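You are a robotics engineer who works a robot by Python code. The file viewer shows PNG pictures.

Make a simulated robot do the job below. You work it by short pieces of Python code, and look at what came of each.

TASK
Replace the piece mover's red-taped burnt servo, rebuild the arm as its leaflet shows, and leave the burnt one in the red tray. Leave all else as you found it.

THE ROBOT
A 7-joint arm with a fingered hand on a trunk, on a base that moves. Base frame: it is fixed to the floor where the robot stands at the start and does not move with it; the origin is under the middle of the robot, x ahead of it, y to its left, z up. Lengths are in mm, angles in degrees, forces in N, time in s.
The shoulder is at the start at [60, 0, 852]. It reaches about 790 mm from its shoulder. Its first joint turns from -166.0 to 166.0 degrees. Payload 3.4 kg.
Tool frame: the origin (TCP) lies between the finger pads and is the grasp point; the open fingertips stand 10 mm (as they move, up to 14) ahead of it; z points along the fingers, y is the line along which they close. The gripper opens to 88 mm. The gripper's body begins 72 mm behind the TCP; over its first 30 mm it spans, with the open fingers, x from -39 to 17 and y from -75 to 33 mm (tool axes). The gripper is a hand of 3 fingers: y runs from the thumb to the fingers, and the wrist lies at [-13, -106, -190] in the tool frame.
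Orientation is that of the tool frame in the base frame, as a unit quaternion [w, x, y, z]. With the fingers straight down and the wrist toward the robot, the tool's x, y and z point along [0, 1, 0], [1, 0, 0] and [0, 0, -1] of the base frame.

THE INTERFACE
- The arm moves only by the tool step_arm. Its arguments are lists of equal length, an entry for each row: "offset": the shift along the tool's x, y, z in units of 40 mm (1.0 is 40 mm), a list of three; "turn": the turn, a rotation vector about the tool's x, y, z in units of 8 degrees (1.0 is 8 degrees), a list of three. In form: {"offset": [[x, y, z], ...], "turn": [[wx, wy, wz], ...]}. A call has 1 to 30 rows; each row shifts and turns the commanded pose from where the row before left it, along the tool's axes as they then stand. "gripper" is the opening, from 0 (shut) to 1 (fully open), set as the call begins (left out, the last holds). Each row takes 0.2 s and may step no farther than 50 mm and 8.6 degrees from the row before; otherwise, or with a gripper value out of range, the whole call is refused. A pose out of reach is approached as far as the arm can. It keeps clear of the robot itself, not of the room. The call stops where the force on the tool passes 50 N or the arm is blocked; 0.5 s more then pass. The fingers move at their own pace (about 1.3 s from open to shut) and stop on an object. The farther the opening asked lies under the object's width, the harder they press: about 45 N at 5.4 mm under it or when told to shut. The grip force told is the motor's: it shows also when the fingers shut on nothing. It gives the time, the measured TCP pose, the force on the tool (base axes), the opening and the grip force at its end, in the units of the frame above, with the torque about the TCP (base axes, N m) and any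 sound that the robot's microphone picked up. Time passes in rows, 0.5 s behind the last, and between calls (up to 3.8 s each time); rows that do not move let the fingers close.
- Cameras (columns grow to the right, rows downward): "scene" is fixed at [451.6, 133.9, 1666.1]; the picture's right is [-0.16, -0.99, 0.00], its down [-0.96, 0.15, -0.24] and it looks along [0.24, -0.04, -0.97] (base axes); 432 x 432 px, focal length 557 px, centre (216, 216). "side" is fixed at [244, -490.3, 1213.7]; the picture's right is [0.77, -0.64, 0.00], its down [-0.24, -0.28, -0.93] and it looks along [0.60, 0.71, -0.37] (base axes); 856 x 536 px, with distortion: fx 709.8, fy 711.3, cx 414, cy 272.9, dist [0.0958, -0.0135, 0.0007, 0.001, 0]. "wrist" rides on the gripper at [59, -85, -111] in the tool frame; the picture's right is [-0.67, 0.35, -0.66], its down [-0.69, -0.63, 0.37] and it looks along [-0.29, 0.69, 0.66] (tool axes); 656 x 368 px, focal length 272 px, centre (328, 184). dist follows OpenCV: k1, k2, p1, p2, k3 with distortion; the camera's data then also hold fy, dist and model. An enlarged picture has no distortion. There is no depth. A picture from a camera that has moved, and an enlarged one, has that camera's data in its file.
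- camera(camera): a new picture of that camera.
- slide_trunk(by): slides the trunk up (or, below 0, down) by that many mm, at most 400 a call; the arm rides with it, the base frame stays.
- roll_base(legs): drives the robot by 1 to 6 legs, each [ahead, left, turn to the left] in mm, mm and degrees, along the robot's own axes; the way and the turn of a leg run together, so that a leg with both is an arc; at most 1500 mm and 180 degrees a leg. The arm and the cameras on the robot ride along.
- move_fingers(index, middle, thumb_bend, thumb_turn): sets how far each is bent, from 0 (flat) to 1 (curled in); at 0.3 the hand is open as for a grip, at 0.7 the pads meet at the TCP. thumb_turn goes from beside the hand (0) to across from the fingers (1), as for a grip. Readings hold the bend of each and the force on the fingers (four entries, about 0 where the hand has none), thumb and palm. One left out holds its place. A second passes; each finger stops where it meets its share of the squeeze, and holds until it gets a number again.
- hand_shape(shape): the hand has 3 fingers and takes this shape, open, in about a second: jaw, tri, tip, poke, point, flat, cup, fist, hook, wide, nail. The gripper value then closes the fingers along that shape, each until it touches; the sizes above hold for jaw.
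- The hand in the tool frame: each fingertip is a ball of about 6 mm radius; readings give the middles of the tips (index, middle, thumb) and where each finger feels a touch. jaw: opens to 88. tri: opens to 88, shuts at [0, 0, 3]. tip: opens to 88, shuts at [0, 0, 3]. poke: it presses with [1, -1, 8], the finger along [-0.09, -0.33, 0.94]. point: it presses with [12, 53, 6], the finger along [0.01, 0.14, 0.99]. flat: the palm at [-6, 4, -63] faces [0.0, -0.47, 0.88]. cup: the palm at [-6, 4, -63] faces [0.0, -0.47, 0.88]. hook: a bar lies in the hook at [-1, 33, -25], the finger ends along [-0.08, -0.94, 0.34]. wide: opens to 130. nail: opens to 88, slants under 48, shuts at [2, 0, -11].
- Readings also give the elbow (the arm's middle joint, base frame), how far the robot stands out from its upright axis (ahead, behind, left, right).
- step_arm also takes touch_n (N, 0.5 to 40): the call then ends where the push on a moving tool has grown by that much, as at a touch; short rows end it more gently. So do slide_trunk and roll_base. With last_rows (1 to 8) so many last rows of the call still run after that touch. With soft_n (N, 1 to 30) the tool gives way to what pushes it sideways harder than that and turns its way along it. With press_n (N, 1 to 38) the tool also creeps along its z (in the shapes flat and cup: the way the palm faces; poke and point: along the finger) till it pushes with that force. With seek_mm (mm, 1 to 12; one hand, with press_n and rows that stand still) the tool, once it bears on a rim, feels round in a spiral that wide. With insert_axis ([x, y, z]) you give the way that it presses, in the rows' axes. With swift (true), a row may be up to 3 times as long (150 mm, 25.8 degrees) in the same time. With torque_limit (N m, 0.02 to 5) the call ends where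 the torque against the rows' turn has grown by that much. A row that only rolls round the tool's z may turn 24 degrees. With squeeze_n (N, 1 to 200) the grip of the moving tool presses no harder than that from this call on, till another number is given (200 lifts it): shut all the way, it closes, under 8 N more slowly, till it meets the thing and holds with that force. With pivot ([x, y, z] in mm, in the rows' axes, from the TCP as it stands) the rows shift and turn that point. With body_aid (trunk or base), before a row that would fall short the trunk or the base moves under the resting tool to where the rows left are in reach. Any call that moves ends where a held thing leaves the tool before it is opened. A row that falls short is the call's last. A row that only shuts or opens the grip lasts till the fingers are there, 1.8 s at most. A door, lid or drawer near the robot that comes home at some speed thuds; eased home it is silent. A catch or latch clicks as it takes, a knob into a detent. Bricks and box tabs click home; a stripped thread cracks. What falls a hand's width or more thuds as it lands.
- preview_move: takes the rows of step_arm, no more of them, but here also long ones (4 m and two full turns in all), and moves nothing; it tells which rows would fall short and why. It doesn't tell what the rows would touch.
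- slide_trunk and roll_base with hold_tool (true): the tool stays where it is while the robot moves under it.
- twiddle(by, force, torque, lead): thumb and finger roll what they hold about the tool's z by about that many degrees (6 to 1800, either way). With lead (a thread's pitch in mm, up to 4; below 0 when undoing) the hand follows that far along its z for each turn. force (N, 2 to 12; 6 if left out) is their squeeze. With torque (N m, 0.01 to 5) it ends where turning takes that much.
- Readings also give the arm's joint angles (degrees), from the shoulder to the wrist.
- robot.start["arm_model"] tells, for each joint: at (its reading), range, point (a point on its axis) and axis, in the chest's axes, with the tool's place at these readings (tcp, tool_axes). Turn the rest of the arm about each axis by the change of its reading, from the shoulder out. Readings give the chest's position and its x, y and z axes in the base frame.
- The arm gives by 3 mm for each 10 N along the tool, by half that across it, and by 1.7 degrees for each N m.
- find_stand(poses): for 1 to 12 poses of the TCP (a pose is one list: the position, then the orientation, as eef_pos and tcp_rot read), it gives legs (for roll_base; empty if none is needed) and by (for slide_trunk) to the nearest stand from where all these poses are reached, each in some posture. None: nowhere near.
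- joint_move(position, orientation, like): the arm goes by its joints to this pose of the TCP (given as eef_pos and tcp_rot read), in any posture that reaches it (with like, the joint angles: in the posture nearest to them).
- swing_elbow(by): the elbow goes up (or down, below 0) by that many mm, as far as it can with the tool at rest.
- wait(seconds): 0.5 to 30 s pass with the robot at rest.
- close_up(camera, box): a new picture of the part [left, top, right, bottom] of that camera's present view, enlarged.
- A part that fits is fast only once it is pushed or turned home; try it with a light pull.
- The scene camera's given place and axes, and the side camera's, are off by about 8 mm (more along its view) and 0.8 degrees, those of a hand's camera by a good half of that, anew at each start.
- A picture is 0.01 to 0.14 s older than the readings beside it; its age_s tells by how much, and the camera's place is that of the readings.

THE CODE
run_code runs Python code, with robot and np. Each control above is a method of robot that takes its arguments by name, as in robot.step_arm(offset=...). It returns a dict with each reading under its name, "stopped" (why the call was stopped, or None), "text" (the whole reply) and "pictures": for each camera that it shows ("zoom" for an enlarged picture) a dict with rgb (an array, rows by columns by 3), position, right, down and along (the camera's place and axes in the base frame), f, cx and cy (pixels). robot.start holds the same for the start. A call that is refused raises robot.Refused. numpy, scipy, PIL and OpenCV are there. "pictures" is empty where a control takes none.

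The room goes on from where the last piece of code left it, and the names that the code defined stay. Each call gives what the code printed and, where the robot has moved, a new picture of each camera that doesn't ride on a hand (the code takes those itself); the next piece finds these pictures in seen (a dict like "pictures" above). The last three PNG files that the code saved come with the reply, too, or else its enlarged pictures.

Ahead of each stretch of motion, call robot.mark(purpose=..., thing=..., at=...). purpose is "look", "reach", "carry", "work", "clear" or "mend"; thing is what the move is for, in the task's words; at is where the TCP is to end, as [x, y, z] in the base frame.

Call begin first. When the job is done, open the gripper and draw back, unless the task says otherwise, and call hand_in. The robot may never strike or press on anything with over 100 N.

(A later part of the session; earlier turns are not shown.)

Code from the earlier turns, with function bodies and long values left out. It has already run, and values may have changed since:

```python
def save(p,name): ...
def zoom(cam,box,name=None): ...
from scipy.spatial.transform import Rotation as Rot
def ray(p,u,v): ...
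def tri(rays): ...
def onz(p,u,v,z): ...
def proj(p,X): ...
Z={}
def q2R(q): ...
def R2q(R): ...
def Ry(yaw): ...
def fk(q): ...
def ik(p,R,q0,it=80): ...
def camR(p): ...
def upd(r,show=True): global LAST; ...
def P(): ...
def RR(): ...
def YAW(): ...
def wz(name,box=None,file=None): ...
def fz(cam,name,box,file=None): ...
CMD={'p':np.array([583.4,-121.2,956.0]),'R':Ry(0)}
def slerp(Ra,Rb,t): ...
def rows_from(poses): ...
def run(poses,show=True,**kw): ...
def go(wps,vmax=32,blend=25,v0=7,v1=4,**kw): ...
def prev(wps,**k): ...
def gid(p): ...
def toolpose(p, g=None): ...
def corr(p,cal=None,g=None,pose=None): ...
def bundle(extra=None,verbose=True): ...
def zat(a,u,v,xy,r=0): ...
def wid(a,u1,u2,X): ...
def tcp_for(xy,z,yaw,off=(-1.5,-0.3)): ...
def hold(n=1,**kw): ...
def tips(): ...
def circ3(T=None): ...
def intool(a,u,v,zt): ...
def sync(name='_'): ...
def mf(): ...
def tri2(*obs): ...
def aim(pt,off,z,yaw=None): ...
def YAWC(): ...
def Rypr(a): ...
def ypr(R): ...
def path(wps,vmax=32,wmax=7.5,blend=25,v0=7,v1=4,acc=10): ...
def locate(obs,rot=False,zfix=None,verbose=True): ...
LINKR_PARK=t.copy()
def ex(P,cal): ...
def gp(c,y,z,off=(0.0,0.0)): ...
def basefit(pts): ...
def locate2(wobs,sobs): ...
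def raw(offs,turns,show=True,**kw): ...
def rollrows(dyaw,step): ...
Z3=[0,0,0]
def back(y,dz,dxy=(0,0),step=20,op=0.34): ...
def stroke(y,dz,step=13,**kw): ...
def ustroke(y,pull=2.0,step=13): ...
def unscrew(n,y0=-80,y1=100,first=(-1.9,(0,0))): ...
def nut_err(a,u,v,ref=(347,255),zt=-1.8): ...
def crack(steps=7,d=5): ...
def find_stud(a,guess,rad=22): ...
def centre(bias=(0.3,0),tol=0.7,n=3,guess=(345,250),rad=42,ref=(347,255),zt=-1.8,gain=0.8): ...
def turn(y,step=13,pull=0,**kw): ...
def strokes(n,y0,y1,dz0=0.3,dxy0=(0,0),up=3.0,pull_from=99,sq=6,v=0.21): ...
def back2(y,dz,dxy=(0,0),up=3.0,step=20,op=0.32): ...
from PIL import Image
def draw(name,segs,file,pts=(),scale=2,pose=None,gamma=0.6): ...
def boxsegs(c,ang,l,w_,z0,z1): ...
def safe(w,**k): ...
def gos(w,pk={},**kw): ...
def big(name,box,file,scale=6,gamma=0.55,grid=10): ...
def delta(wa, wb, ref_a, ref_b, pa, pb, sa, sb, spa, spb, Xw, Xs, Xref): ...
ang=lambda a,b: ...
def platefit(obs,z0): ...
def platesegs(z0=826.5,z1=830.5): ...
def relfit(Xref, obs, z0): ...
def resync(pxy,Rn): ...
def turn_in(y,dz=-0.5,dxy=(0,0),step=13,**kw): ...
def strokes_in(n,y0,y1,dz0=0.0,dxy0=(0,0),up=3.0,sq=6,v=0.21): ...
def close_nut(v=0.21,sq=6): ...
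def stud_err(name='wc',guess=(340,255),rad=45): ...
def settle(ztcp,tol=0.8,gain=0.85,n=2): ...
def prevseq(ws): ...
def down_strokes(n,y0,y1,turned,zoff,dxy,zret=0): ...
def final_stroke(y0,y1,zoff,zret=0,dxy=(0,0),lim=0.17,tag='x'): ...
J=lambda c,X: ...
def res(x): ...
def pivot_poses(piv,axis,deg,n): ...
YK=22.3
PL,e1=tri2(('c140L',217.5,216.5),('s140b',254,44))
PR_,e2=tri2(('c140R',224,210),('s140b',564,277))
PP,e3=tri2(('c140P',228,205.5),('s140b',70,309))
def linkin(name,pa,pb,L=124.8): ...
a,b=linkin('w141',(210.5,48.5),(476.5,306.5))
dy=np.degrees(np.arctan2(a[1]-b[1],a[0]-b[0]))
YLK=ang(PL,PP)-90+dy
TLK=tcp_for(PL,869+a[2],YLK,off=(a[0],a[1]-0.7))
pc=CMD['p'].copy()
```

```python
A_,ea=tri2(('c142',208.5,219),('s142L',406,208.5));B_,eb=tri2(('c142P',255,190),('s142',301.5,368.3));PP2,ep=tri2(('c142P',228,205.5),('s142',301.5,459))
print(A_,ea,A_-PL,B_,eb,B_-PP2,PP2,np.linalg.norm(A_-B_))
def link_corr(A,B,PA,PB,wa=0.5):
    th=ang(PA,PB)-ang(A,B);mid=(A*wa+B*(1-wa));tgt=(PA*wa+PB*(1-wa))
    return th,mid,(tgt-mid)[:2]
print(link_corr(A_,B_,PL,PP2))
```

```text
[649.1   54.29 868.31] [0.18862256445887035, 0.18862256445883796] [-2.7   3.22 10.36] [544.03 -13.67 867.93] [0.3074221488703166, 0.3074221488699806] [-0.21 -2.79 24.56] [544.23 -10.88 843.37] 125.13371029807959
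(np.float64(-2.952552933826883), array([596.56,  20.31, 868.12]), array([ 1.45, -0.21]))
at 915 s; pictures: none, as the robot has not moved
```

```python
def apply_corr(th,mid,sh,f=1.0):
    Q=Rot.from_euler('z',th*f,degrees=True).as_matrix();m=np.r_[mid[:2],CMD['p'][2]]
    return m+Q@(CMD['p']-m)+np.r_[sh*f,0],Q@CMD['R']
cr=link_corr(A_,B_,PL,PP2,0.6)
p1,R1=apply_corr(*cr,0.6);pc,Rn=apply_corr(*cr)
r=run([(p1,R1),(pc,Rn),(pc+[0,0,-1],Rn)]+[(pc+[0,0,-1-2*i],Rn) for i in range(1,10)],touch_n=1.5)
tips()
fz('side','s143',[305,320,425,450],'b.png');fz('scene','c143',[208,177,280,249]);fz('scene','c143P',[260,245,332,317])
Image.fromarray(np.hstack([big('c143',[150,150,300,300],None,4),big('c143P',[160,120,310,270],None,4)])).save('a.png')
wz('w143',[190,120,420,340],'c.png')
```

```text
t=917.9 p [600.7  20.2 850.7] yaw -61.76 zax [ 0.28 -0.17] F [-0.7, 1.1, 1.0] T [0.01, -0.02, 0.01] w 17.0 ff 8.4 stop: stopped in row 12: the force on the tool changed by as much as was asked; the commanded pose now lies on the row's line, as far along as the tool got
STOPPED stopped in row 12: the force on the tool changed by as much as was asked; the commanded pose now lies on the row's line, as far along as the tool got
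tips [[7.4, 12.2, 2.8], [-6.5, 13.5, 2.9], [0.0, -15.6, 1.9]] ff [4.3, 3.6, 0.0, 0.1, 8.5, 0.0]
at 918 s; pictures: scene, side, b.png, a.png, c.png
```

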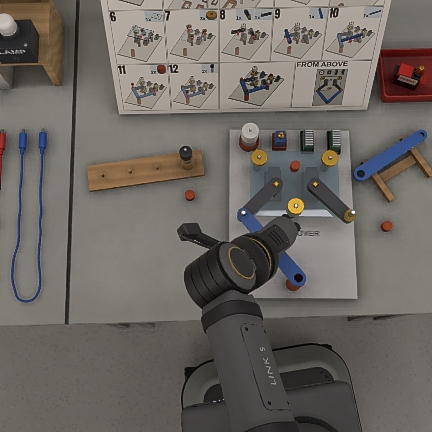

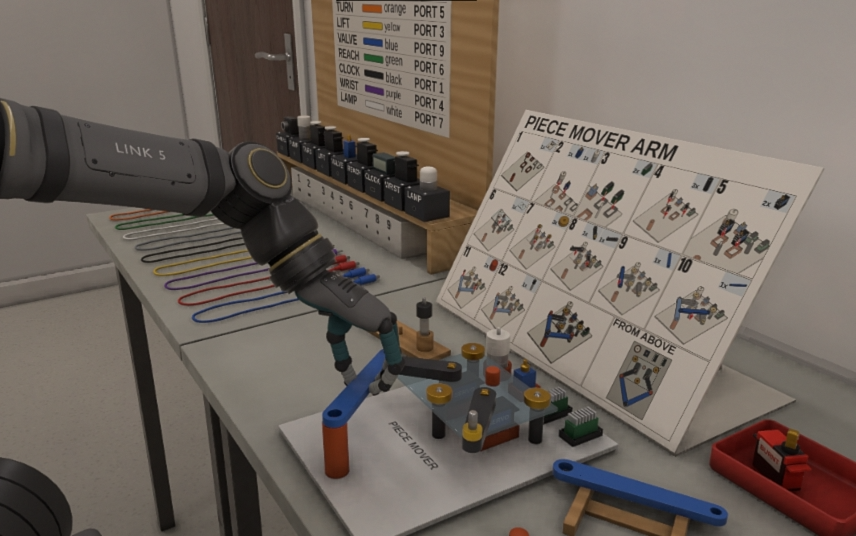

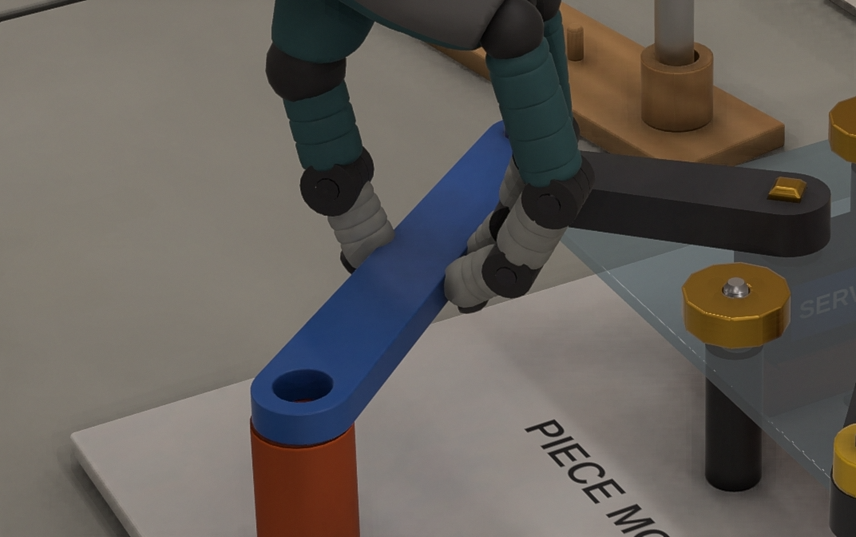

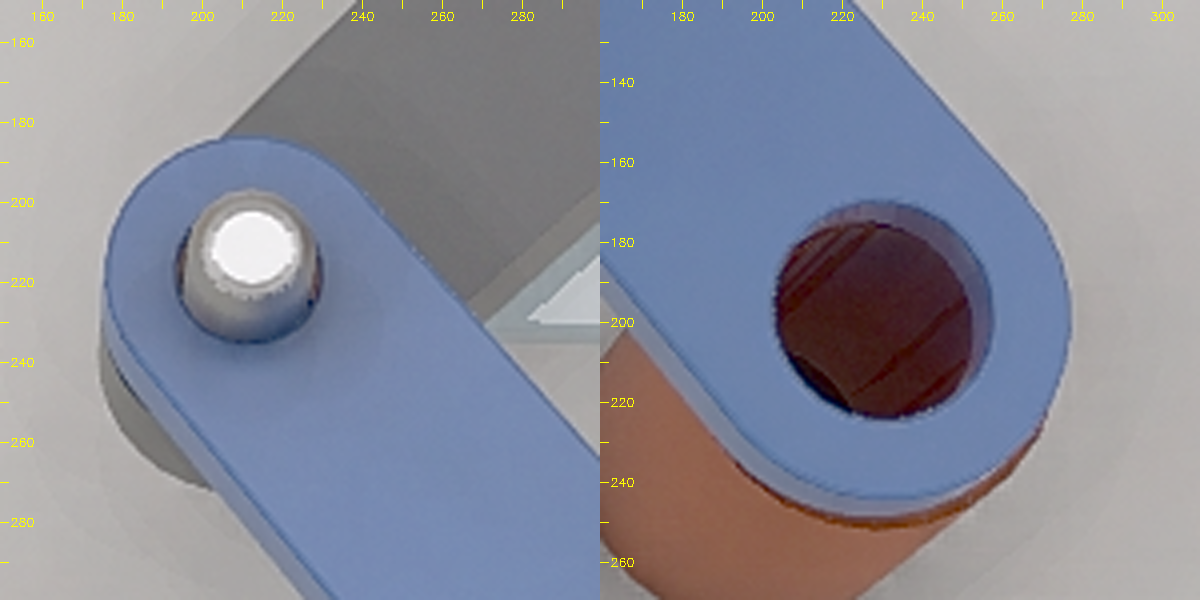

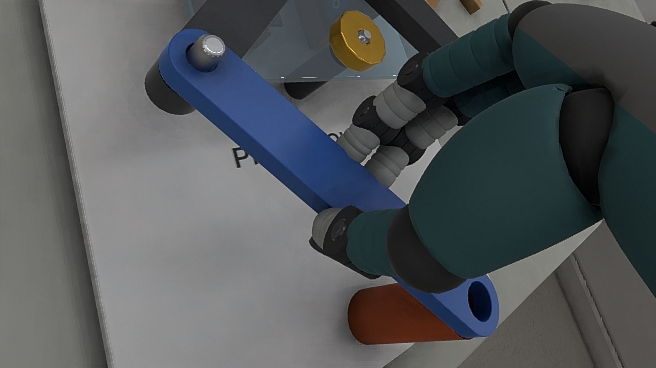

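```python
B_,eb=tri2(('c143P',230.5,197),('s143',302.5,385.5));print(B_,eb,B_-PP2)
print(onz(corr(Z['c143P']),230.5,197,851.4)-PP2)
```

```text
[545.28 -10.54 851.12] [0.16511830622481982, 0.165118306224533] [1.04 0.34 7.75]
[1.16 0.32 8.03]
at 918 s; pictures: none, as the robot has not moved
```

```python
t=resync(pc,Rn)
run([(CMD['p']+[-1.0,-0.35,0],Rn),(CMD['p']+[-1.0,-0.35,0],Rn)],show=False)
fz('scene','c144P',[260,245,332,317])
robot.mark(purpose='clear',thing='left link',at=[float(CMD['p'][0]),float(CMD['p'][1]),890.])
hold(2,gripper=0.34)
fz('scene','c145',[208,177,280,249]);fz('scene','c145P',[260,245,332,317])
Image.fromarray(np.hstack([big('c144P',[160,120,310,270],None,3),big('c145',[150,150,300,300],None,3),big('c145P',[160,120,310,270],None,3)])).save('a.png')
print(proj(corr(Z['c145P']),np.r_[PP2[:2],851.3]))
```

```text
t=920.5 p [599.3  19.5 849.3] yaw -61.76 zax [ 0.28 -0.17] F [0.5, -0.1, -0.7] T [0.0, -0.02, -0.01] w 30.3 ff 0.0 stop: None
[232.66 201.58]
at 921 s; pictures: scene, side, a.png
```

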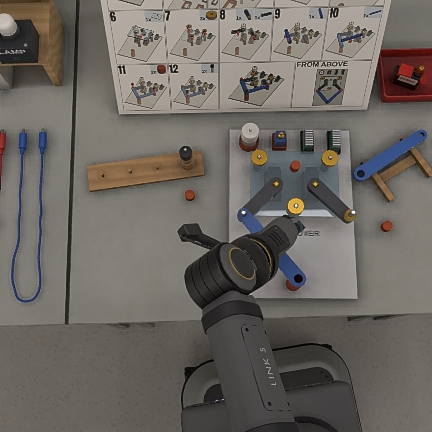

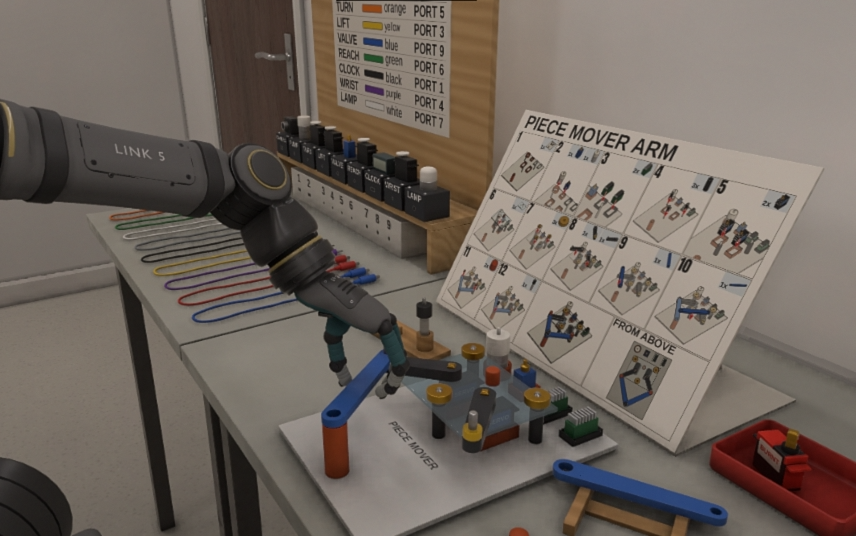

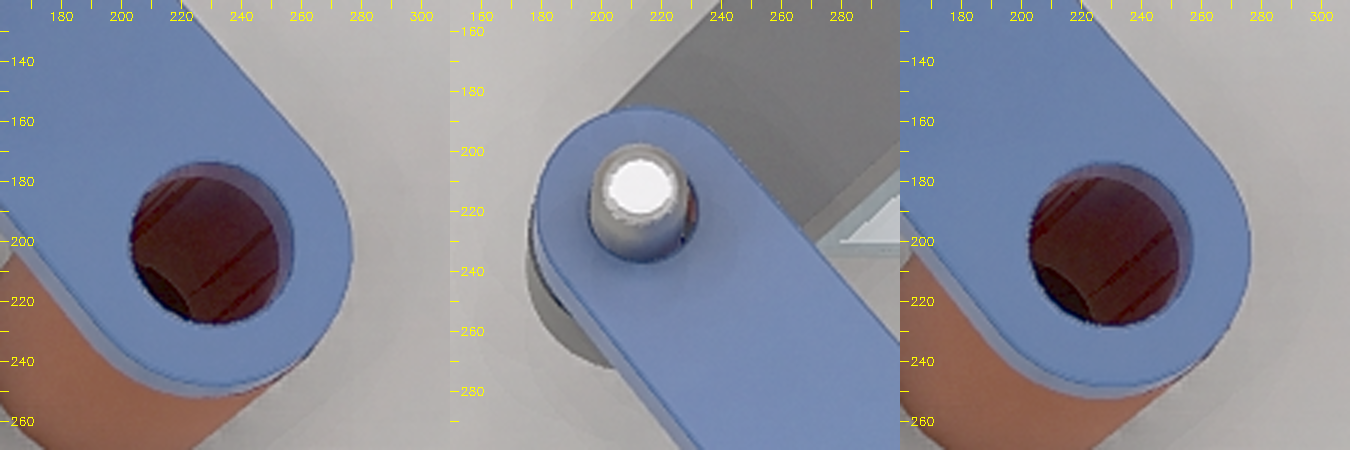

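```python
pc=CMD['p'].copy();GL2=LINKR_PARK+[0,0,0]
robot.mark(purpose='reach',thing='right link',at=[float(a) for a in GL2])
gos([((pc[0],pc[1],893),YAWC()),((690,-150,890),5),(np.r_[GL2[:2],860],YK),(GL2+[0,0,4],YK)],pk=dict(blend=18),gripper=0.36)
wz('w146',[190,120,420,340]);Image.fromarray(big('w146',[150,0,520,368],None,3)).save('a.png');print(toolpose(Z['w146'])[0])
fz('scene','c146R',[316,177,388,249]);fz('scene','c146P',[260,245,332,317]);fz('side','s146',[315,335,555,485],'c.png')
Image.fromarray(np.hstack([big('c146R',[150,150,300,300],None,3),big('c146P',[160,120,310,270],None,3)])).save('b.png')
```

```text
t=925.1 p [ 725.5 -209.   801.9] yaw 22.43 zax [0.22 0.13] F [-0.5, -0.2, -0.9] T [-0.02, -0.01, 0.0] w 32.0 ff 0.1 stop: None
[ 725.34 -208.84  801.2 ]
at 925 s; pictures: scene, side, a.png, c.png, b.png
```

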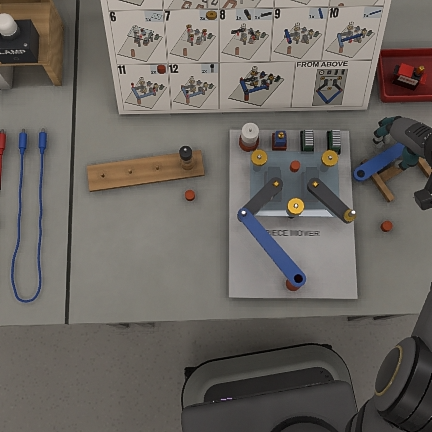

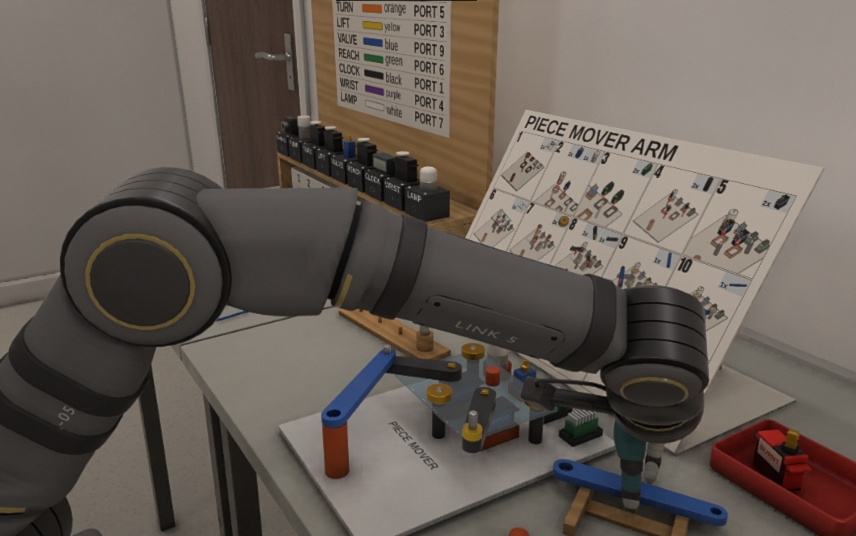

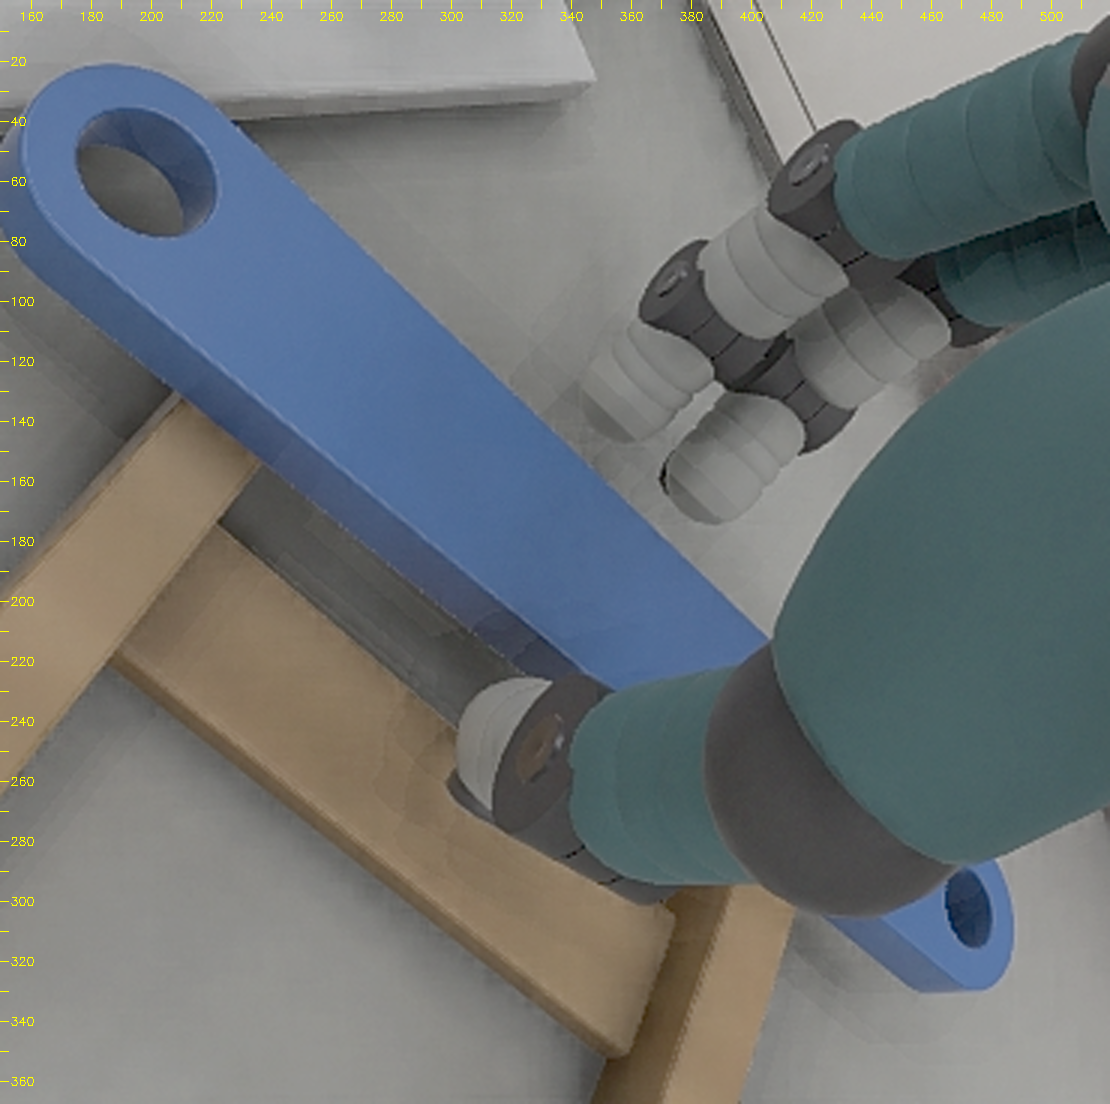

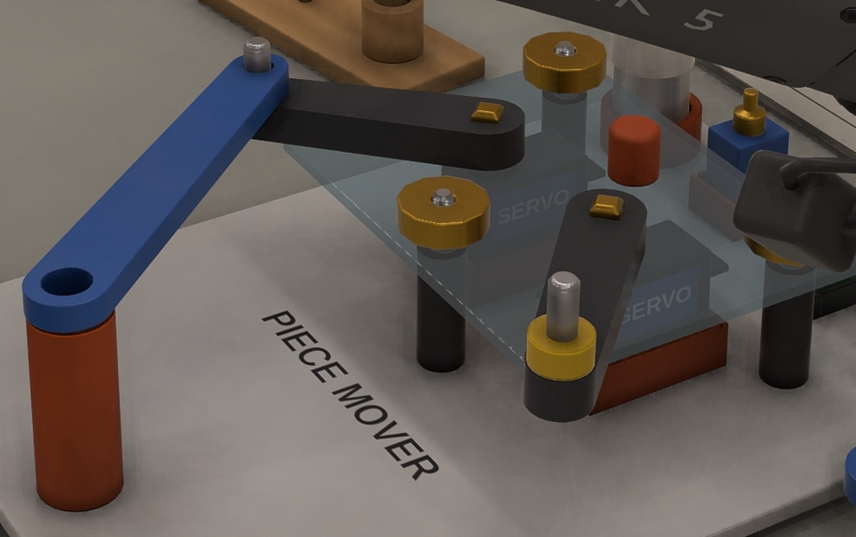

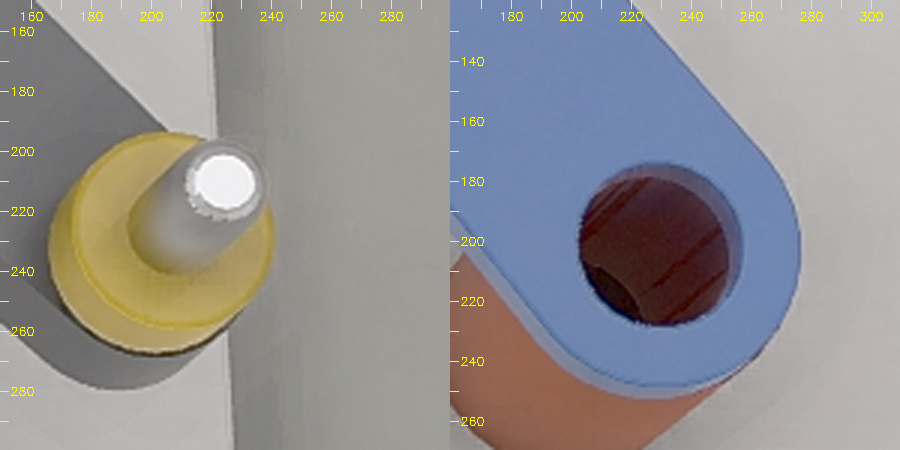

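```python
a,b=linkin('w146',(198.5,57),(472,302));print(a,b)
dz=a[2]+1.1;dyy=(a[1]+b[1])/2-0.4
raw([[0,dyy*0.5/40,dz*0.6/40],[0,dyy*0.3/40,dz*0.4/40]],[Z3]*2,show=False)
hold(4,gripper=0,squeeze_n=9);tips()
wz('w147',[190,120,420,340]);Image.fromarray(big('w147',[150,0,520,368],None,3)).save('a.png');print(toolpose(Z['w147'])[0])
```

```text
[62.49 -2.2   1.  ] [-62.28   0.46   1.  ]
t=927.7 p [ 723.  -207.7  800.5] yaw 22.43 zax [0.22 0.13] F [0.2, 0.5, -0.6] T [-0.02, 0.03, 0.02] w 17.2 ff 8.9 stop: None
tips [[7.0, 12.3, 3.1], [-6.1, 13.8, 3.0], [-0.5, -14.9, 1.7]] ff [4.8, 3.4, 0.1, 0.0, 8.2, 0.0]
[ 724.08 -208.11  799.74]
at 928 s; pictures: scene, side, a.png
```

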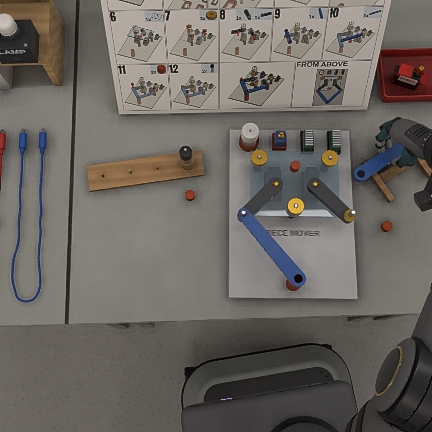

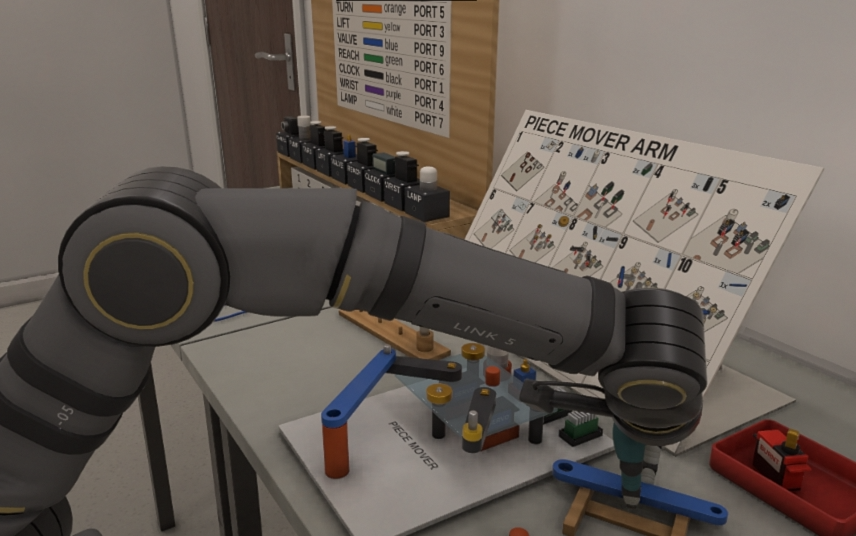

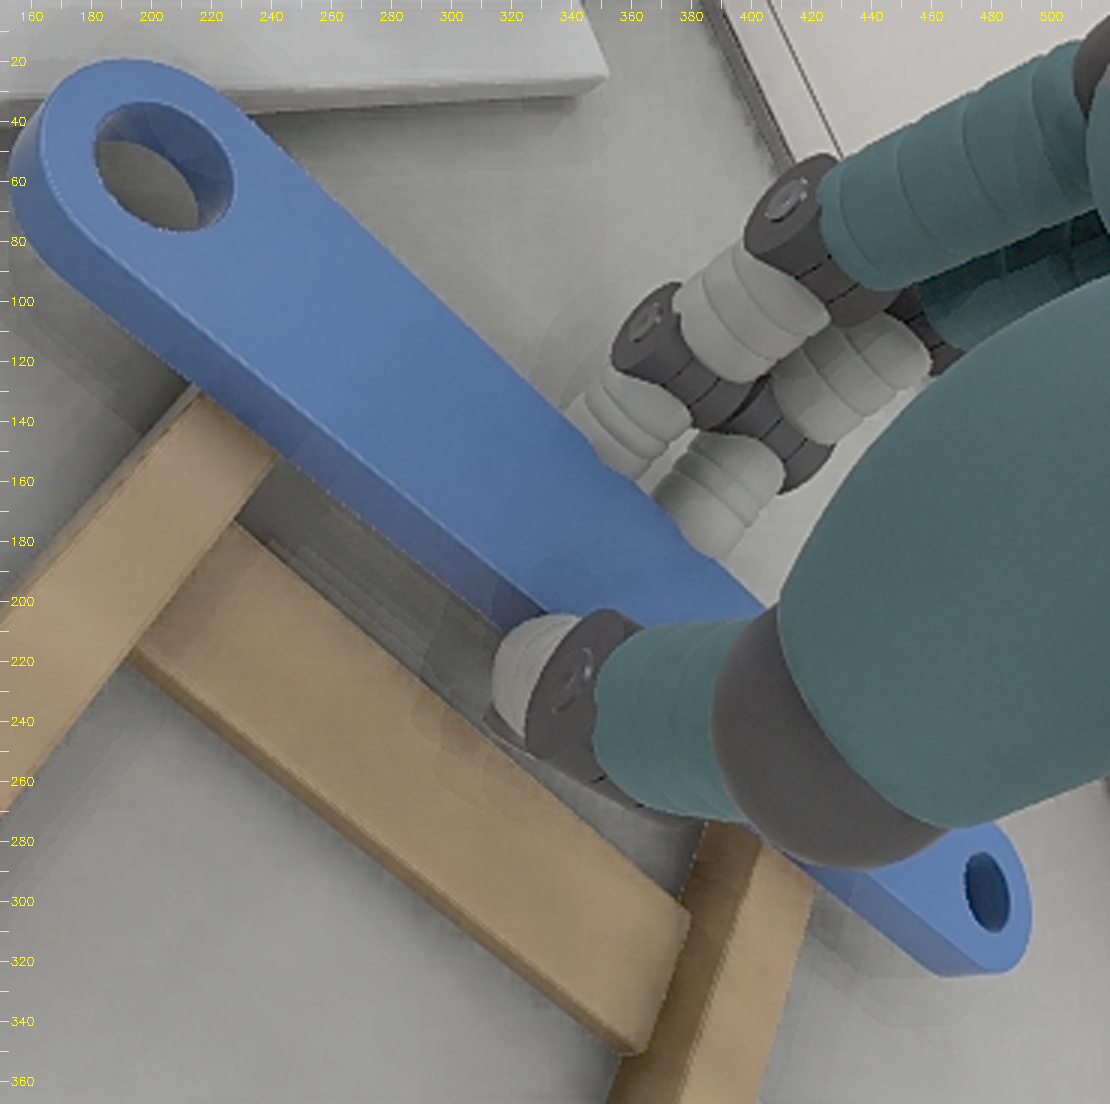

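```python
a,b=linkin('w147',(204.5,55),(478.5,297));print(a,b)
dy=np.degrees(np.arctan2(a[1]-b[1],a[0]-b[0]));YRK=ang(PP2,PR_)-90+dy
m=(a+b)/2
TRK=tcp_for((PP2+PR_)/2,877.5+a[2],YRK,off=(m[0]+0.4,m[1]-0.7));print(TRK,YRK)
robot.mark(purpose='carry',thing='right link',at=[float(TRK[0]),float(TRK[1]),858.5])
pc=CMD['p'].copy()
gos([((pc[0],pc[1],865),YK),((685,-185,897),26),(np.r_[TRK[:2],896],YRK),(TRK,YRK)],pk=dict(blend=20,acc=7,wmax=6))
tips()
wz('w148',[190,120,420,340]);Image.fromarray(big('w148',[120,0,520,368],None,3)).save('a.png')
fz('side','s148',[310,350,510,475],'b.png');fz('scene','c148R',[322,172,394,244]);fz('scene','c148P',[260,245,332,317])
Image.fromarray(np.hstack([big('c148R',[120,150,270,300],None,4),big('c148P',[180,120,330,270],None,4)])).save('c.png')
```

```text
[61.73 -1.7  -0.85] [-63.01   2.68  -0.85]
[585.04 -58.43 876.65] 38.426595321896045
t=930.9 p [585.6 -58.3 876.6] yaw 38.41 zax [0.2  0.16] F [-0.2, 0.7, -1.2] T [-0.02, 0.0, -0.01] w 17.2 ff 9.5 stop: None
tips [[7.0, 12.3, 3.1], [-6.1, 13.8, 3.0], [-0.5, -14.9, 1.7]] ff [4.6, 3.5, 0.0, 0.1, 8.1, 0.0]
at 931 s; pictures: scene, side, a.png, b.png, c.png
```

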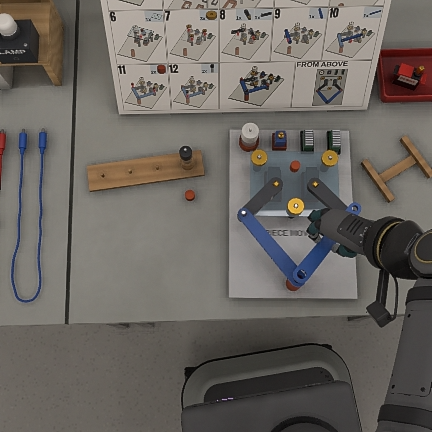

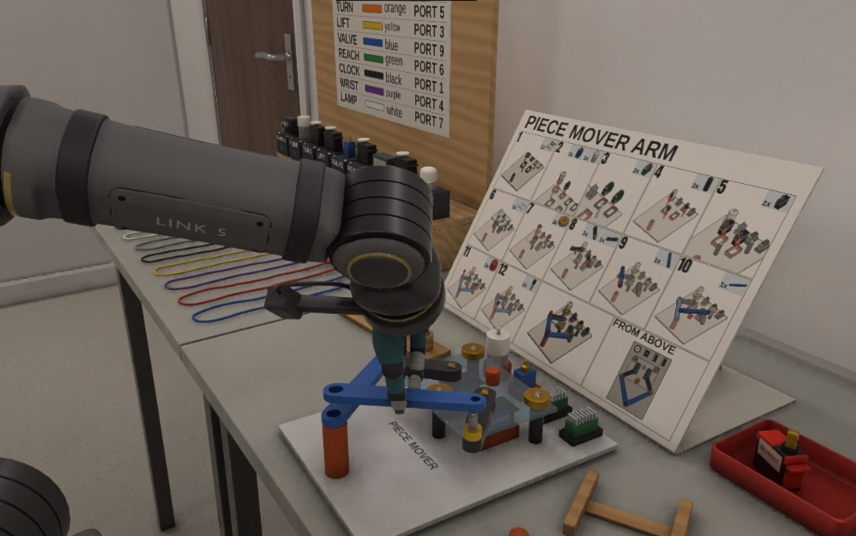

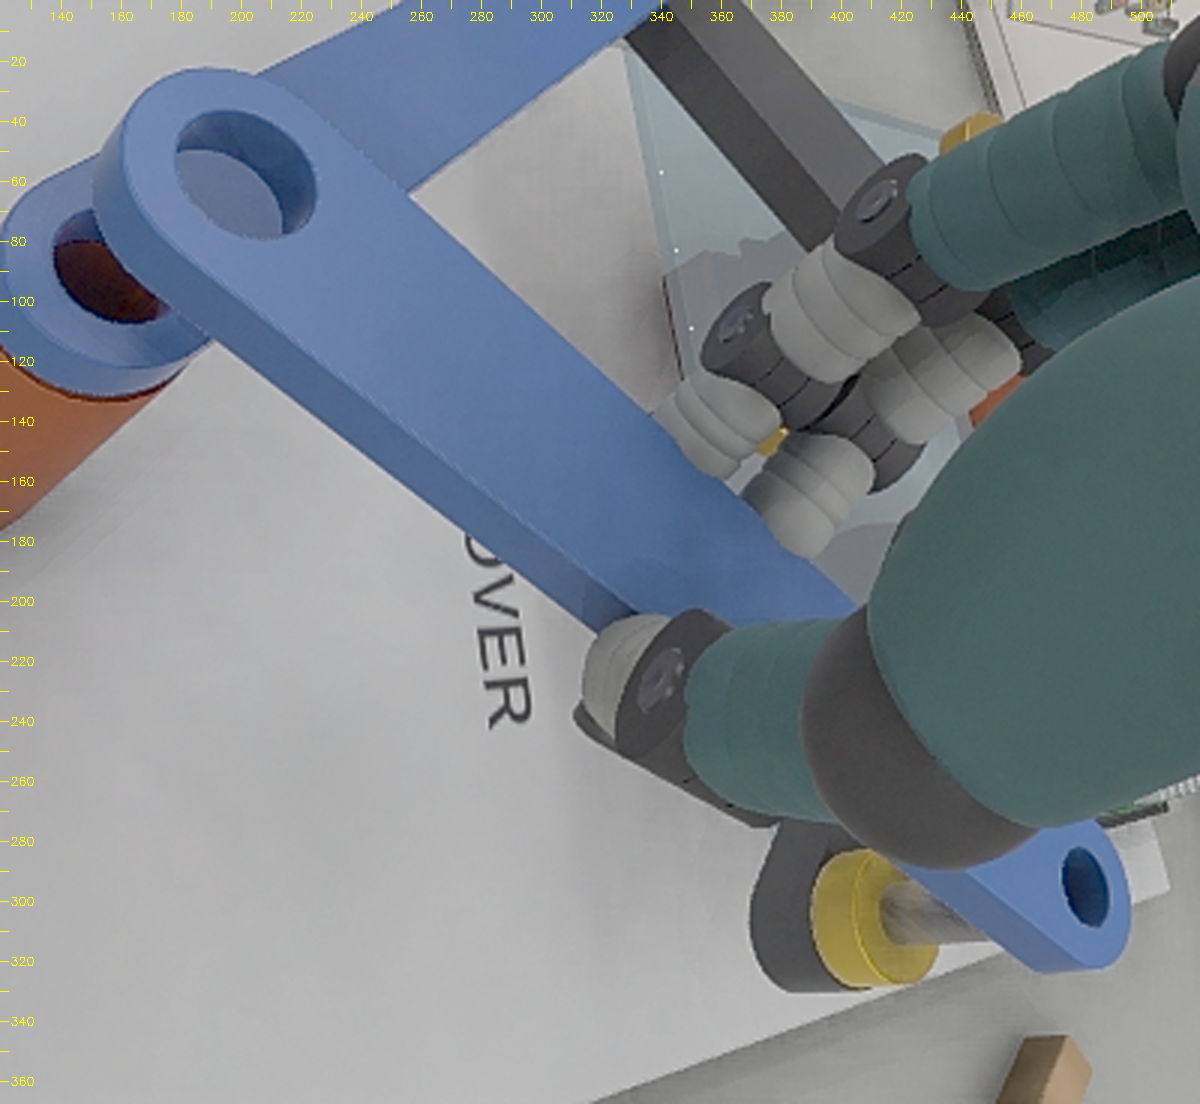

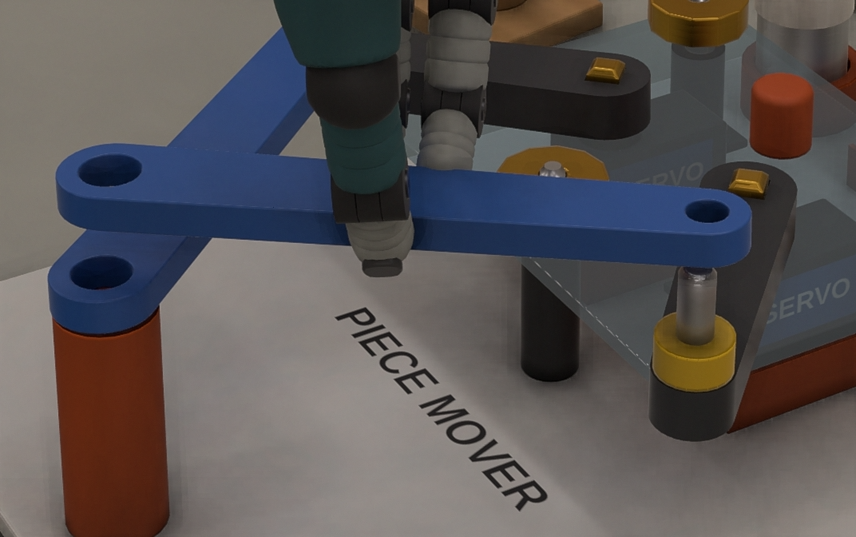

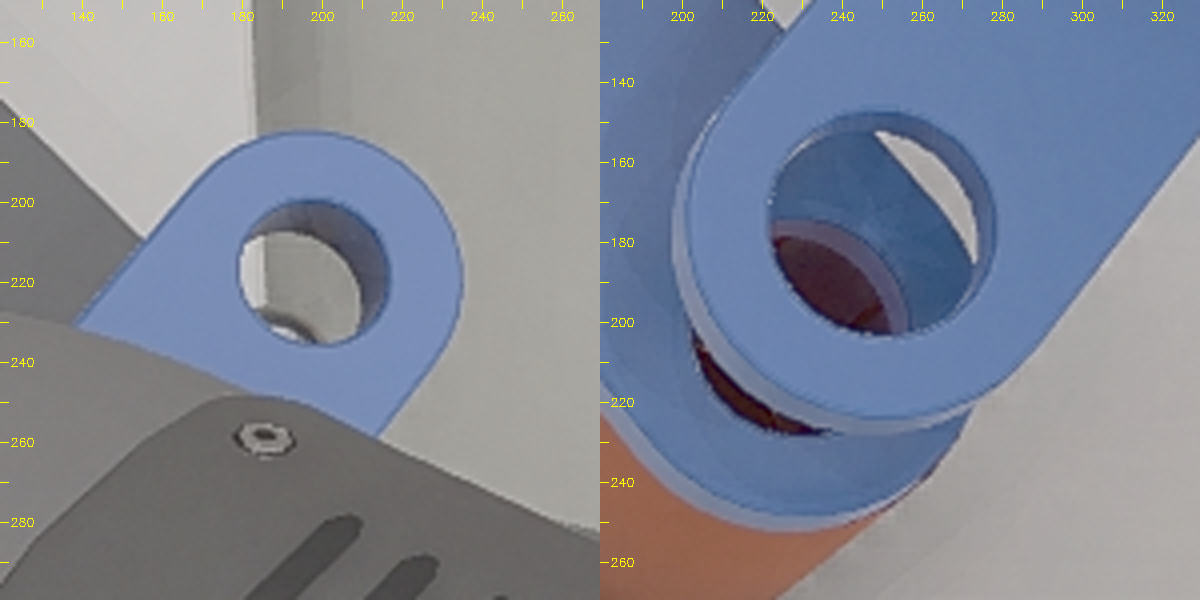

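```python
A_,ea=tri2(('c148R',198,217.5),('s148',708,211.5));B_,eb=tri2(('c148P',250,175),('s148',110,170))
BL,el=tri2(('c146P',230,201),('s148',101,272))
print(A_,ea,A_-PR_,B_,eb,B_-PP2,BL,el,np.linalg.norm(A_-B_))
PT=(BL+PP2)/2
cr=link_corr(A_,B_,PR_,PT,0.7);print(cr)
```

```text
[ 628.33 -106.64  878.38] [0.16574010287508859, 0.16574010287497654] [ 2.52 -0.03 12.15] [546.89 -11.8  876.13] [0.19526199457359486, 0.19526199457364] [ 2.66 -0.91 32.77] [544.29 -10.16 851.46] [0.1854677700765149, 0.18546777007673637] 125.03055685695443
(np.float64(-0.330469577393103), array([603.9 , -78.19, 877.7 ]), array([-2.55,  0.4 ]))
at 931 s; pictures: none, as the robot has not moved
```

```python
p1,R1=apply_corr(*cr,0.6);pc,Rn=apply_corr(*cr)
Rn=Rot.from_rotvec(Rn[:,1]*np.radians(1.6)).as_matrix()@Rn
r=run([(p1,R1),(pc,Rn),(pc+[0,0,-1],Rn)]+[(pc+[0,0,-1-2*i],Rn) for i in range(1,8)]+[(pc+[0,0,-15-1.0*i],Rn) for i in range(1,7)],touch_n=1.2)
tips()
fz('side','s149',[310,360,510,485],'b.png');fz('scene','c149R',[322,172,394,244]);fz('scene','c149P',[260,245,332,317])
Image.fromarray(np.hstack([big('c149R',[120,150,270,300],None,4),big('c149P',[160,120,310,270],None,4)])).save('a.png')
wz('w149',[190,120,420,340],'c.png')
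```

```text
t=933.2 p [582.9 -58.3 867.3] yaw 38.30 zax [-0.63  1.32] F [0.0, -0.6, -0.5] T [0.03, 0.0, -0.04] w 15.7 ff 9.2 stop: stopped in row 9: the force on the tool changed by as much as was asked; the commanded pose now lies on the row's line, as far along as the tool got
STOPPED stopped in row 9: the force on the tool changed by as much as was asked; the commanded pose now lies on the row's line, as far along as the tool got
tips [[7.0, 12.3, 3.1], [-7.9, 13.7, 2.9], [-0.5, -14.9, 1.7]] ff [4.5, 3.4, 0.0, 0.0, 8.0, 0.0]
at 933 s; pictures: scene, side, b.png, a.png, c.png
```

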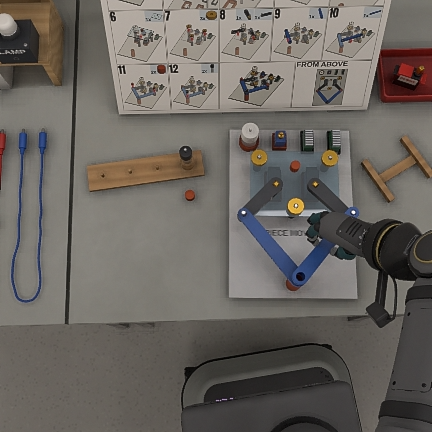

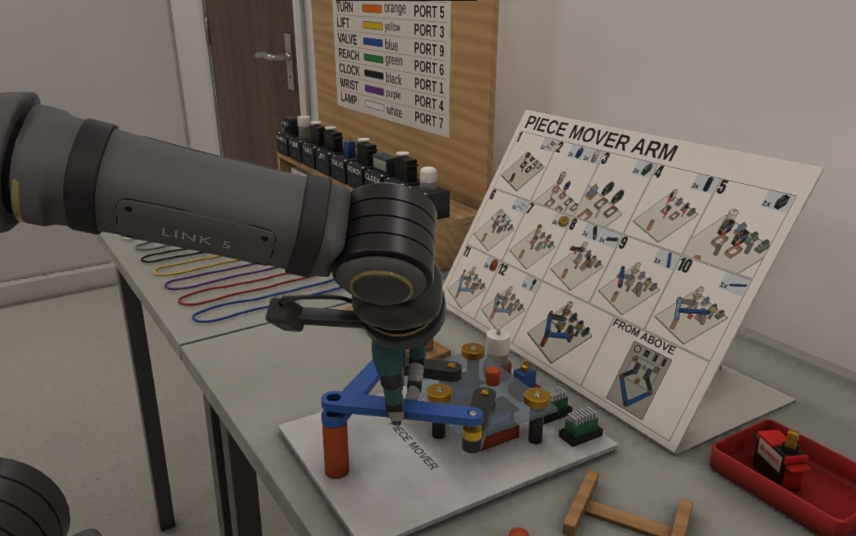

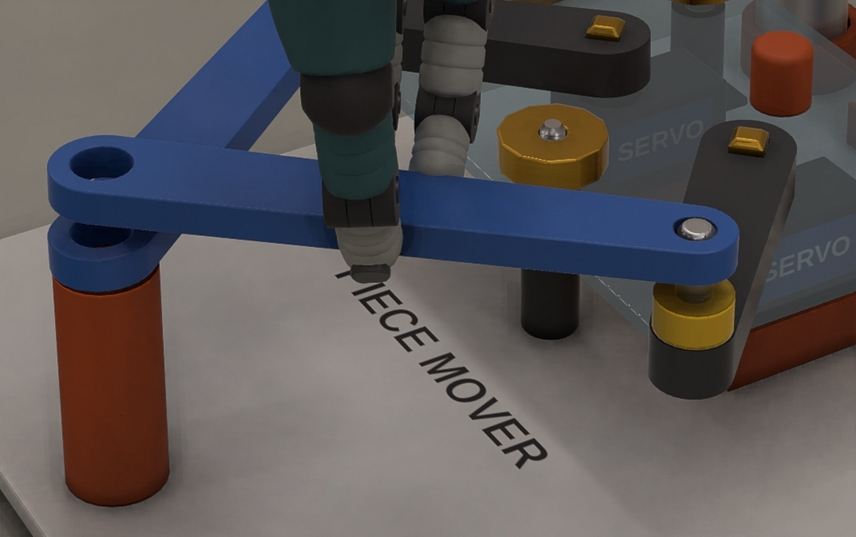

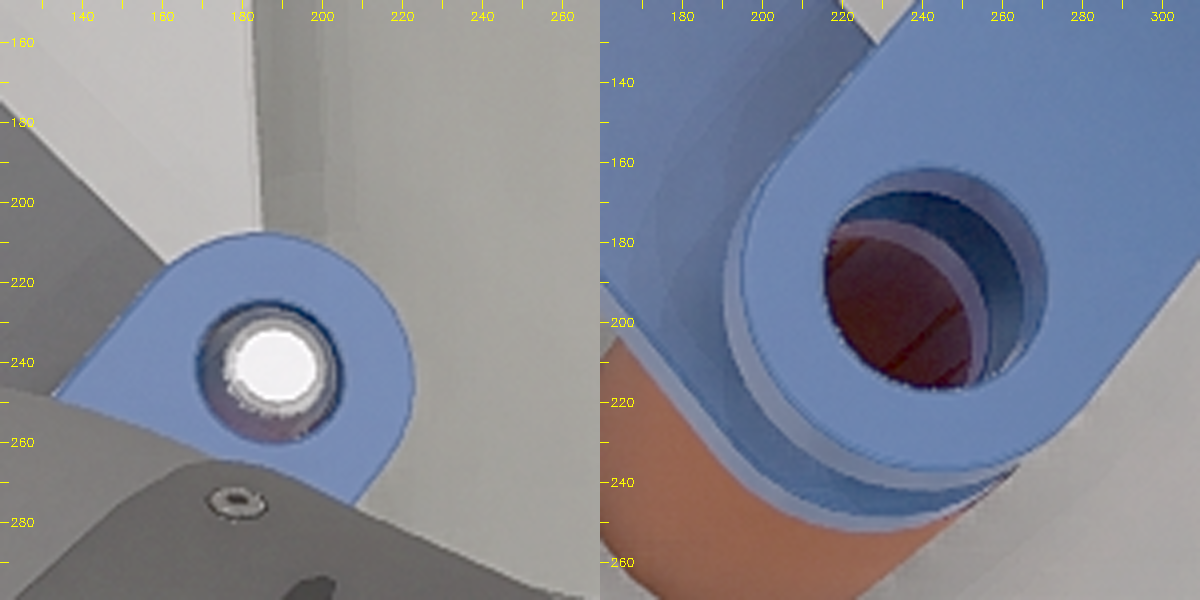

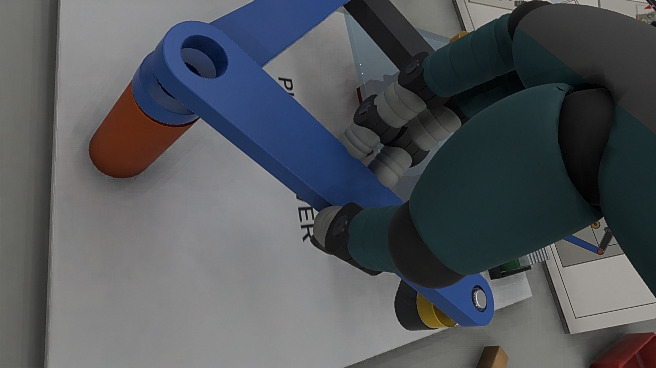

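```python
A_,ea=tri2(('c149R',187,242.5),('s149',697,229));B_,eb=tri2(('c149P',243,189),('s149',102,162))
print(A_,A_-PR_,B_,eb,B_-PT)
t=resync(pc,Rn)
dB=(PT-B_)[:2];tang=np.array([-np.sin(np.radians(130.4)),np.cos(np.radians(130.4))]);rad=np.array([np.cos(np.radians(130.4)),np.sin(np.radians(130.4))])
th=np.degrees(dB@tang/125);sh=rad*(dB@rad)*0.6;print(th,sh)
pc,Rn=apply_corr(th,A_,sh)
d=(A_[2]+B_[2])/2-858.7;print(d)
r=run([(pc+[0,0,-d*f],Rn) for f in (0.15,0.35,0.55,0.7,0.85,0.95,1.05)],touch_n=2)
fz('side','s150',[310,360,510,485],'b.png');fz('scene','c150R',[322,172,394,244]);fz('scene','c150P',[260,245,332,317])
Image.fromarray(np.hstack([big('c150R',[120,150,270,300],None,4),big('c150P',[160,120,310,270],None,4)])).save('a.png')
print(proj(corr(Z['c150P']),np.r_[PP2[:2],859.4]))
```

```text
[ 625.55 -106.58  865.35] [-0.26  0.03 -0.88] [544.88 -10.95 868.24] [0.09138520080163709, 0.09138520080151509] [ 0.62 -0.43 20.83]
0.08835665515709178 [-0.28  0.33]
8.09470589567536
t=935.0 p [583.5 -57.2 859.4] yaw 38.30 zax [-0.63  1.32] F [-0.3, 0.9, 0.8] T [0.03, 0.05, 0.02] w 15.1 ff 9.1 stop: None
[237.62 197.09]
at 935 s; pictures: scene, side, b.png, a.png
```

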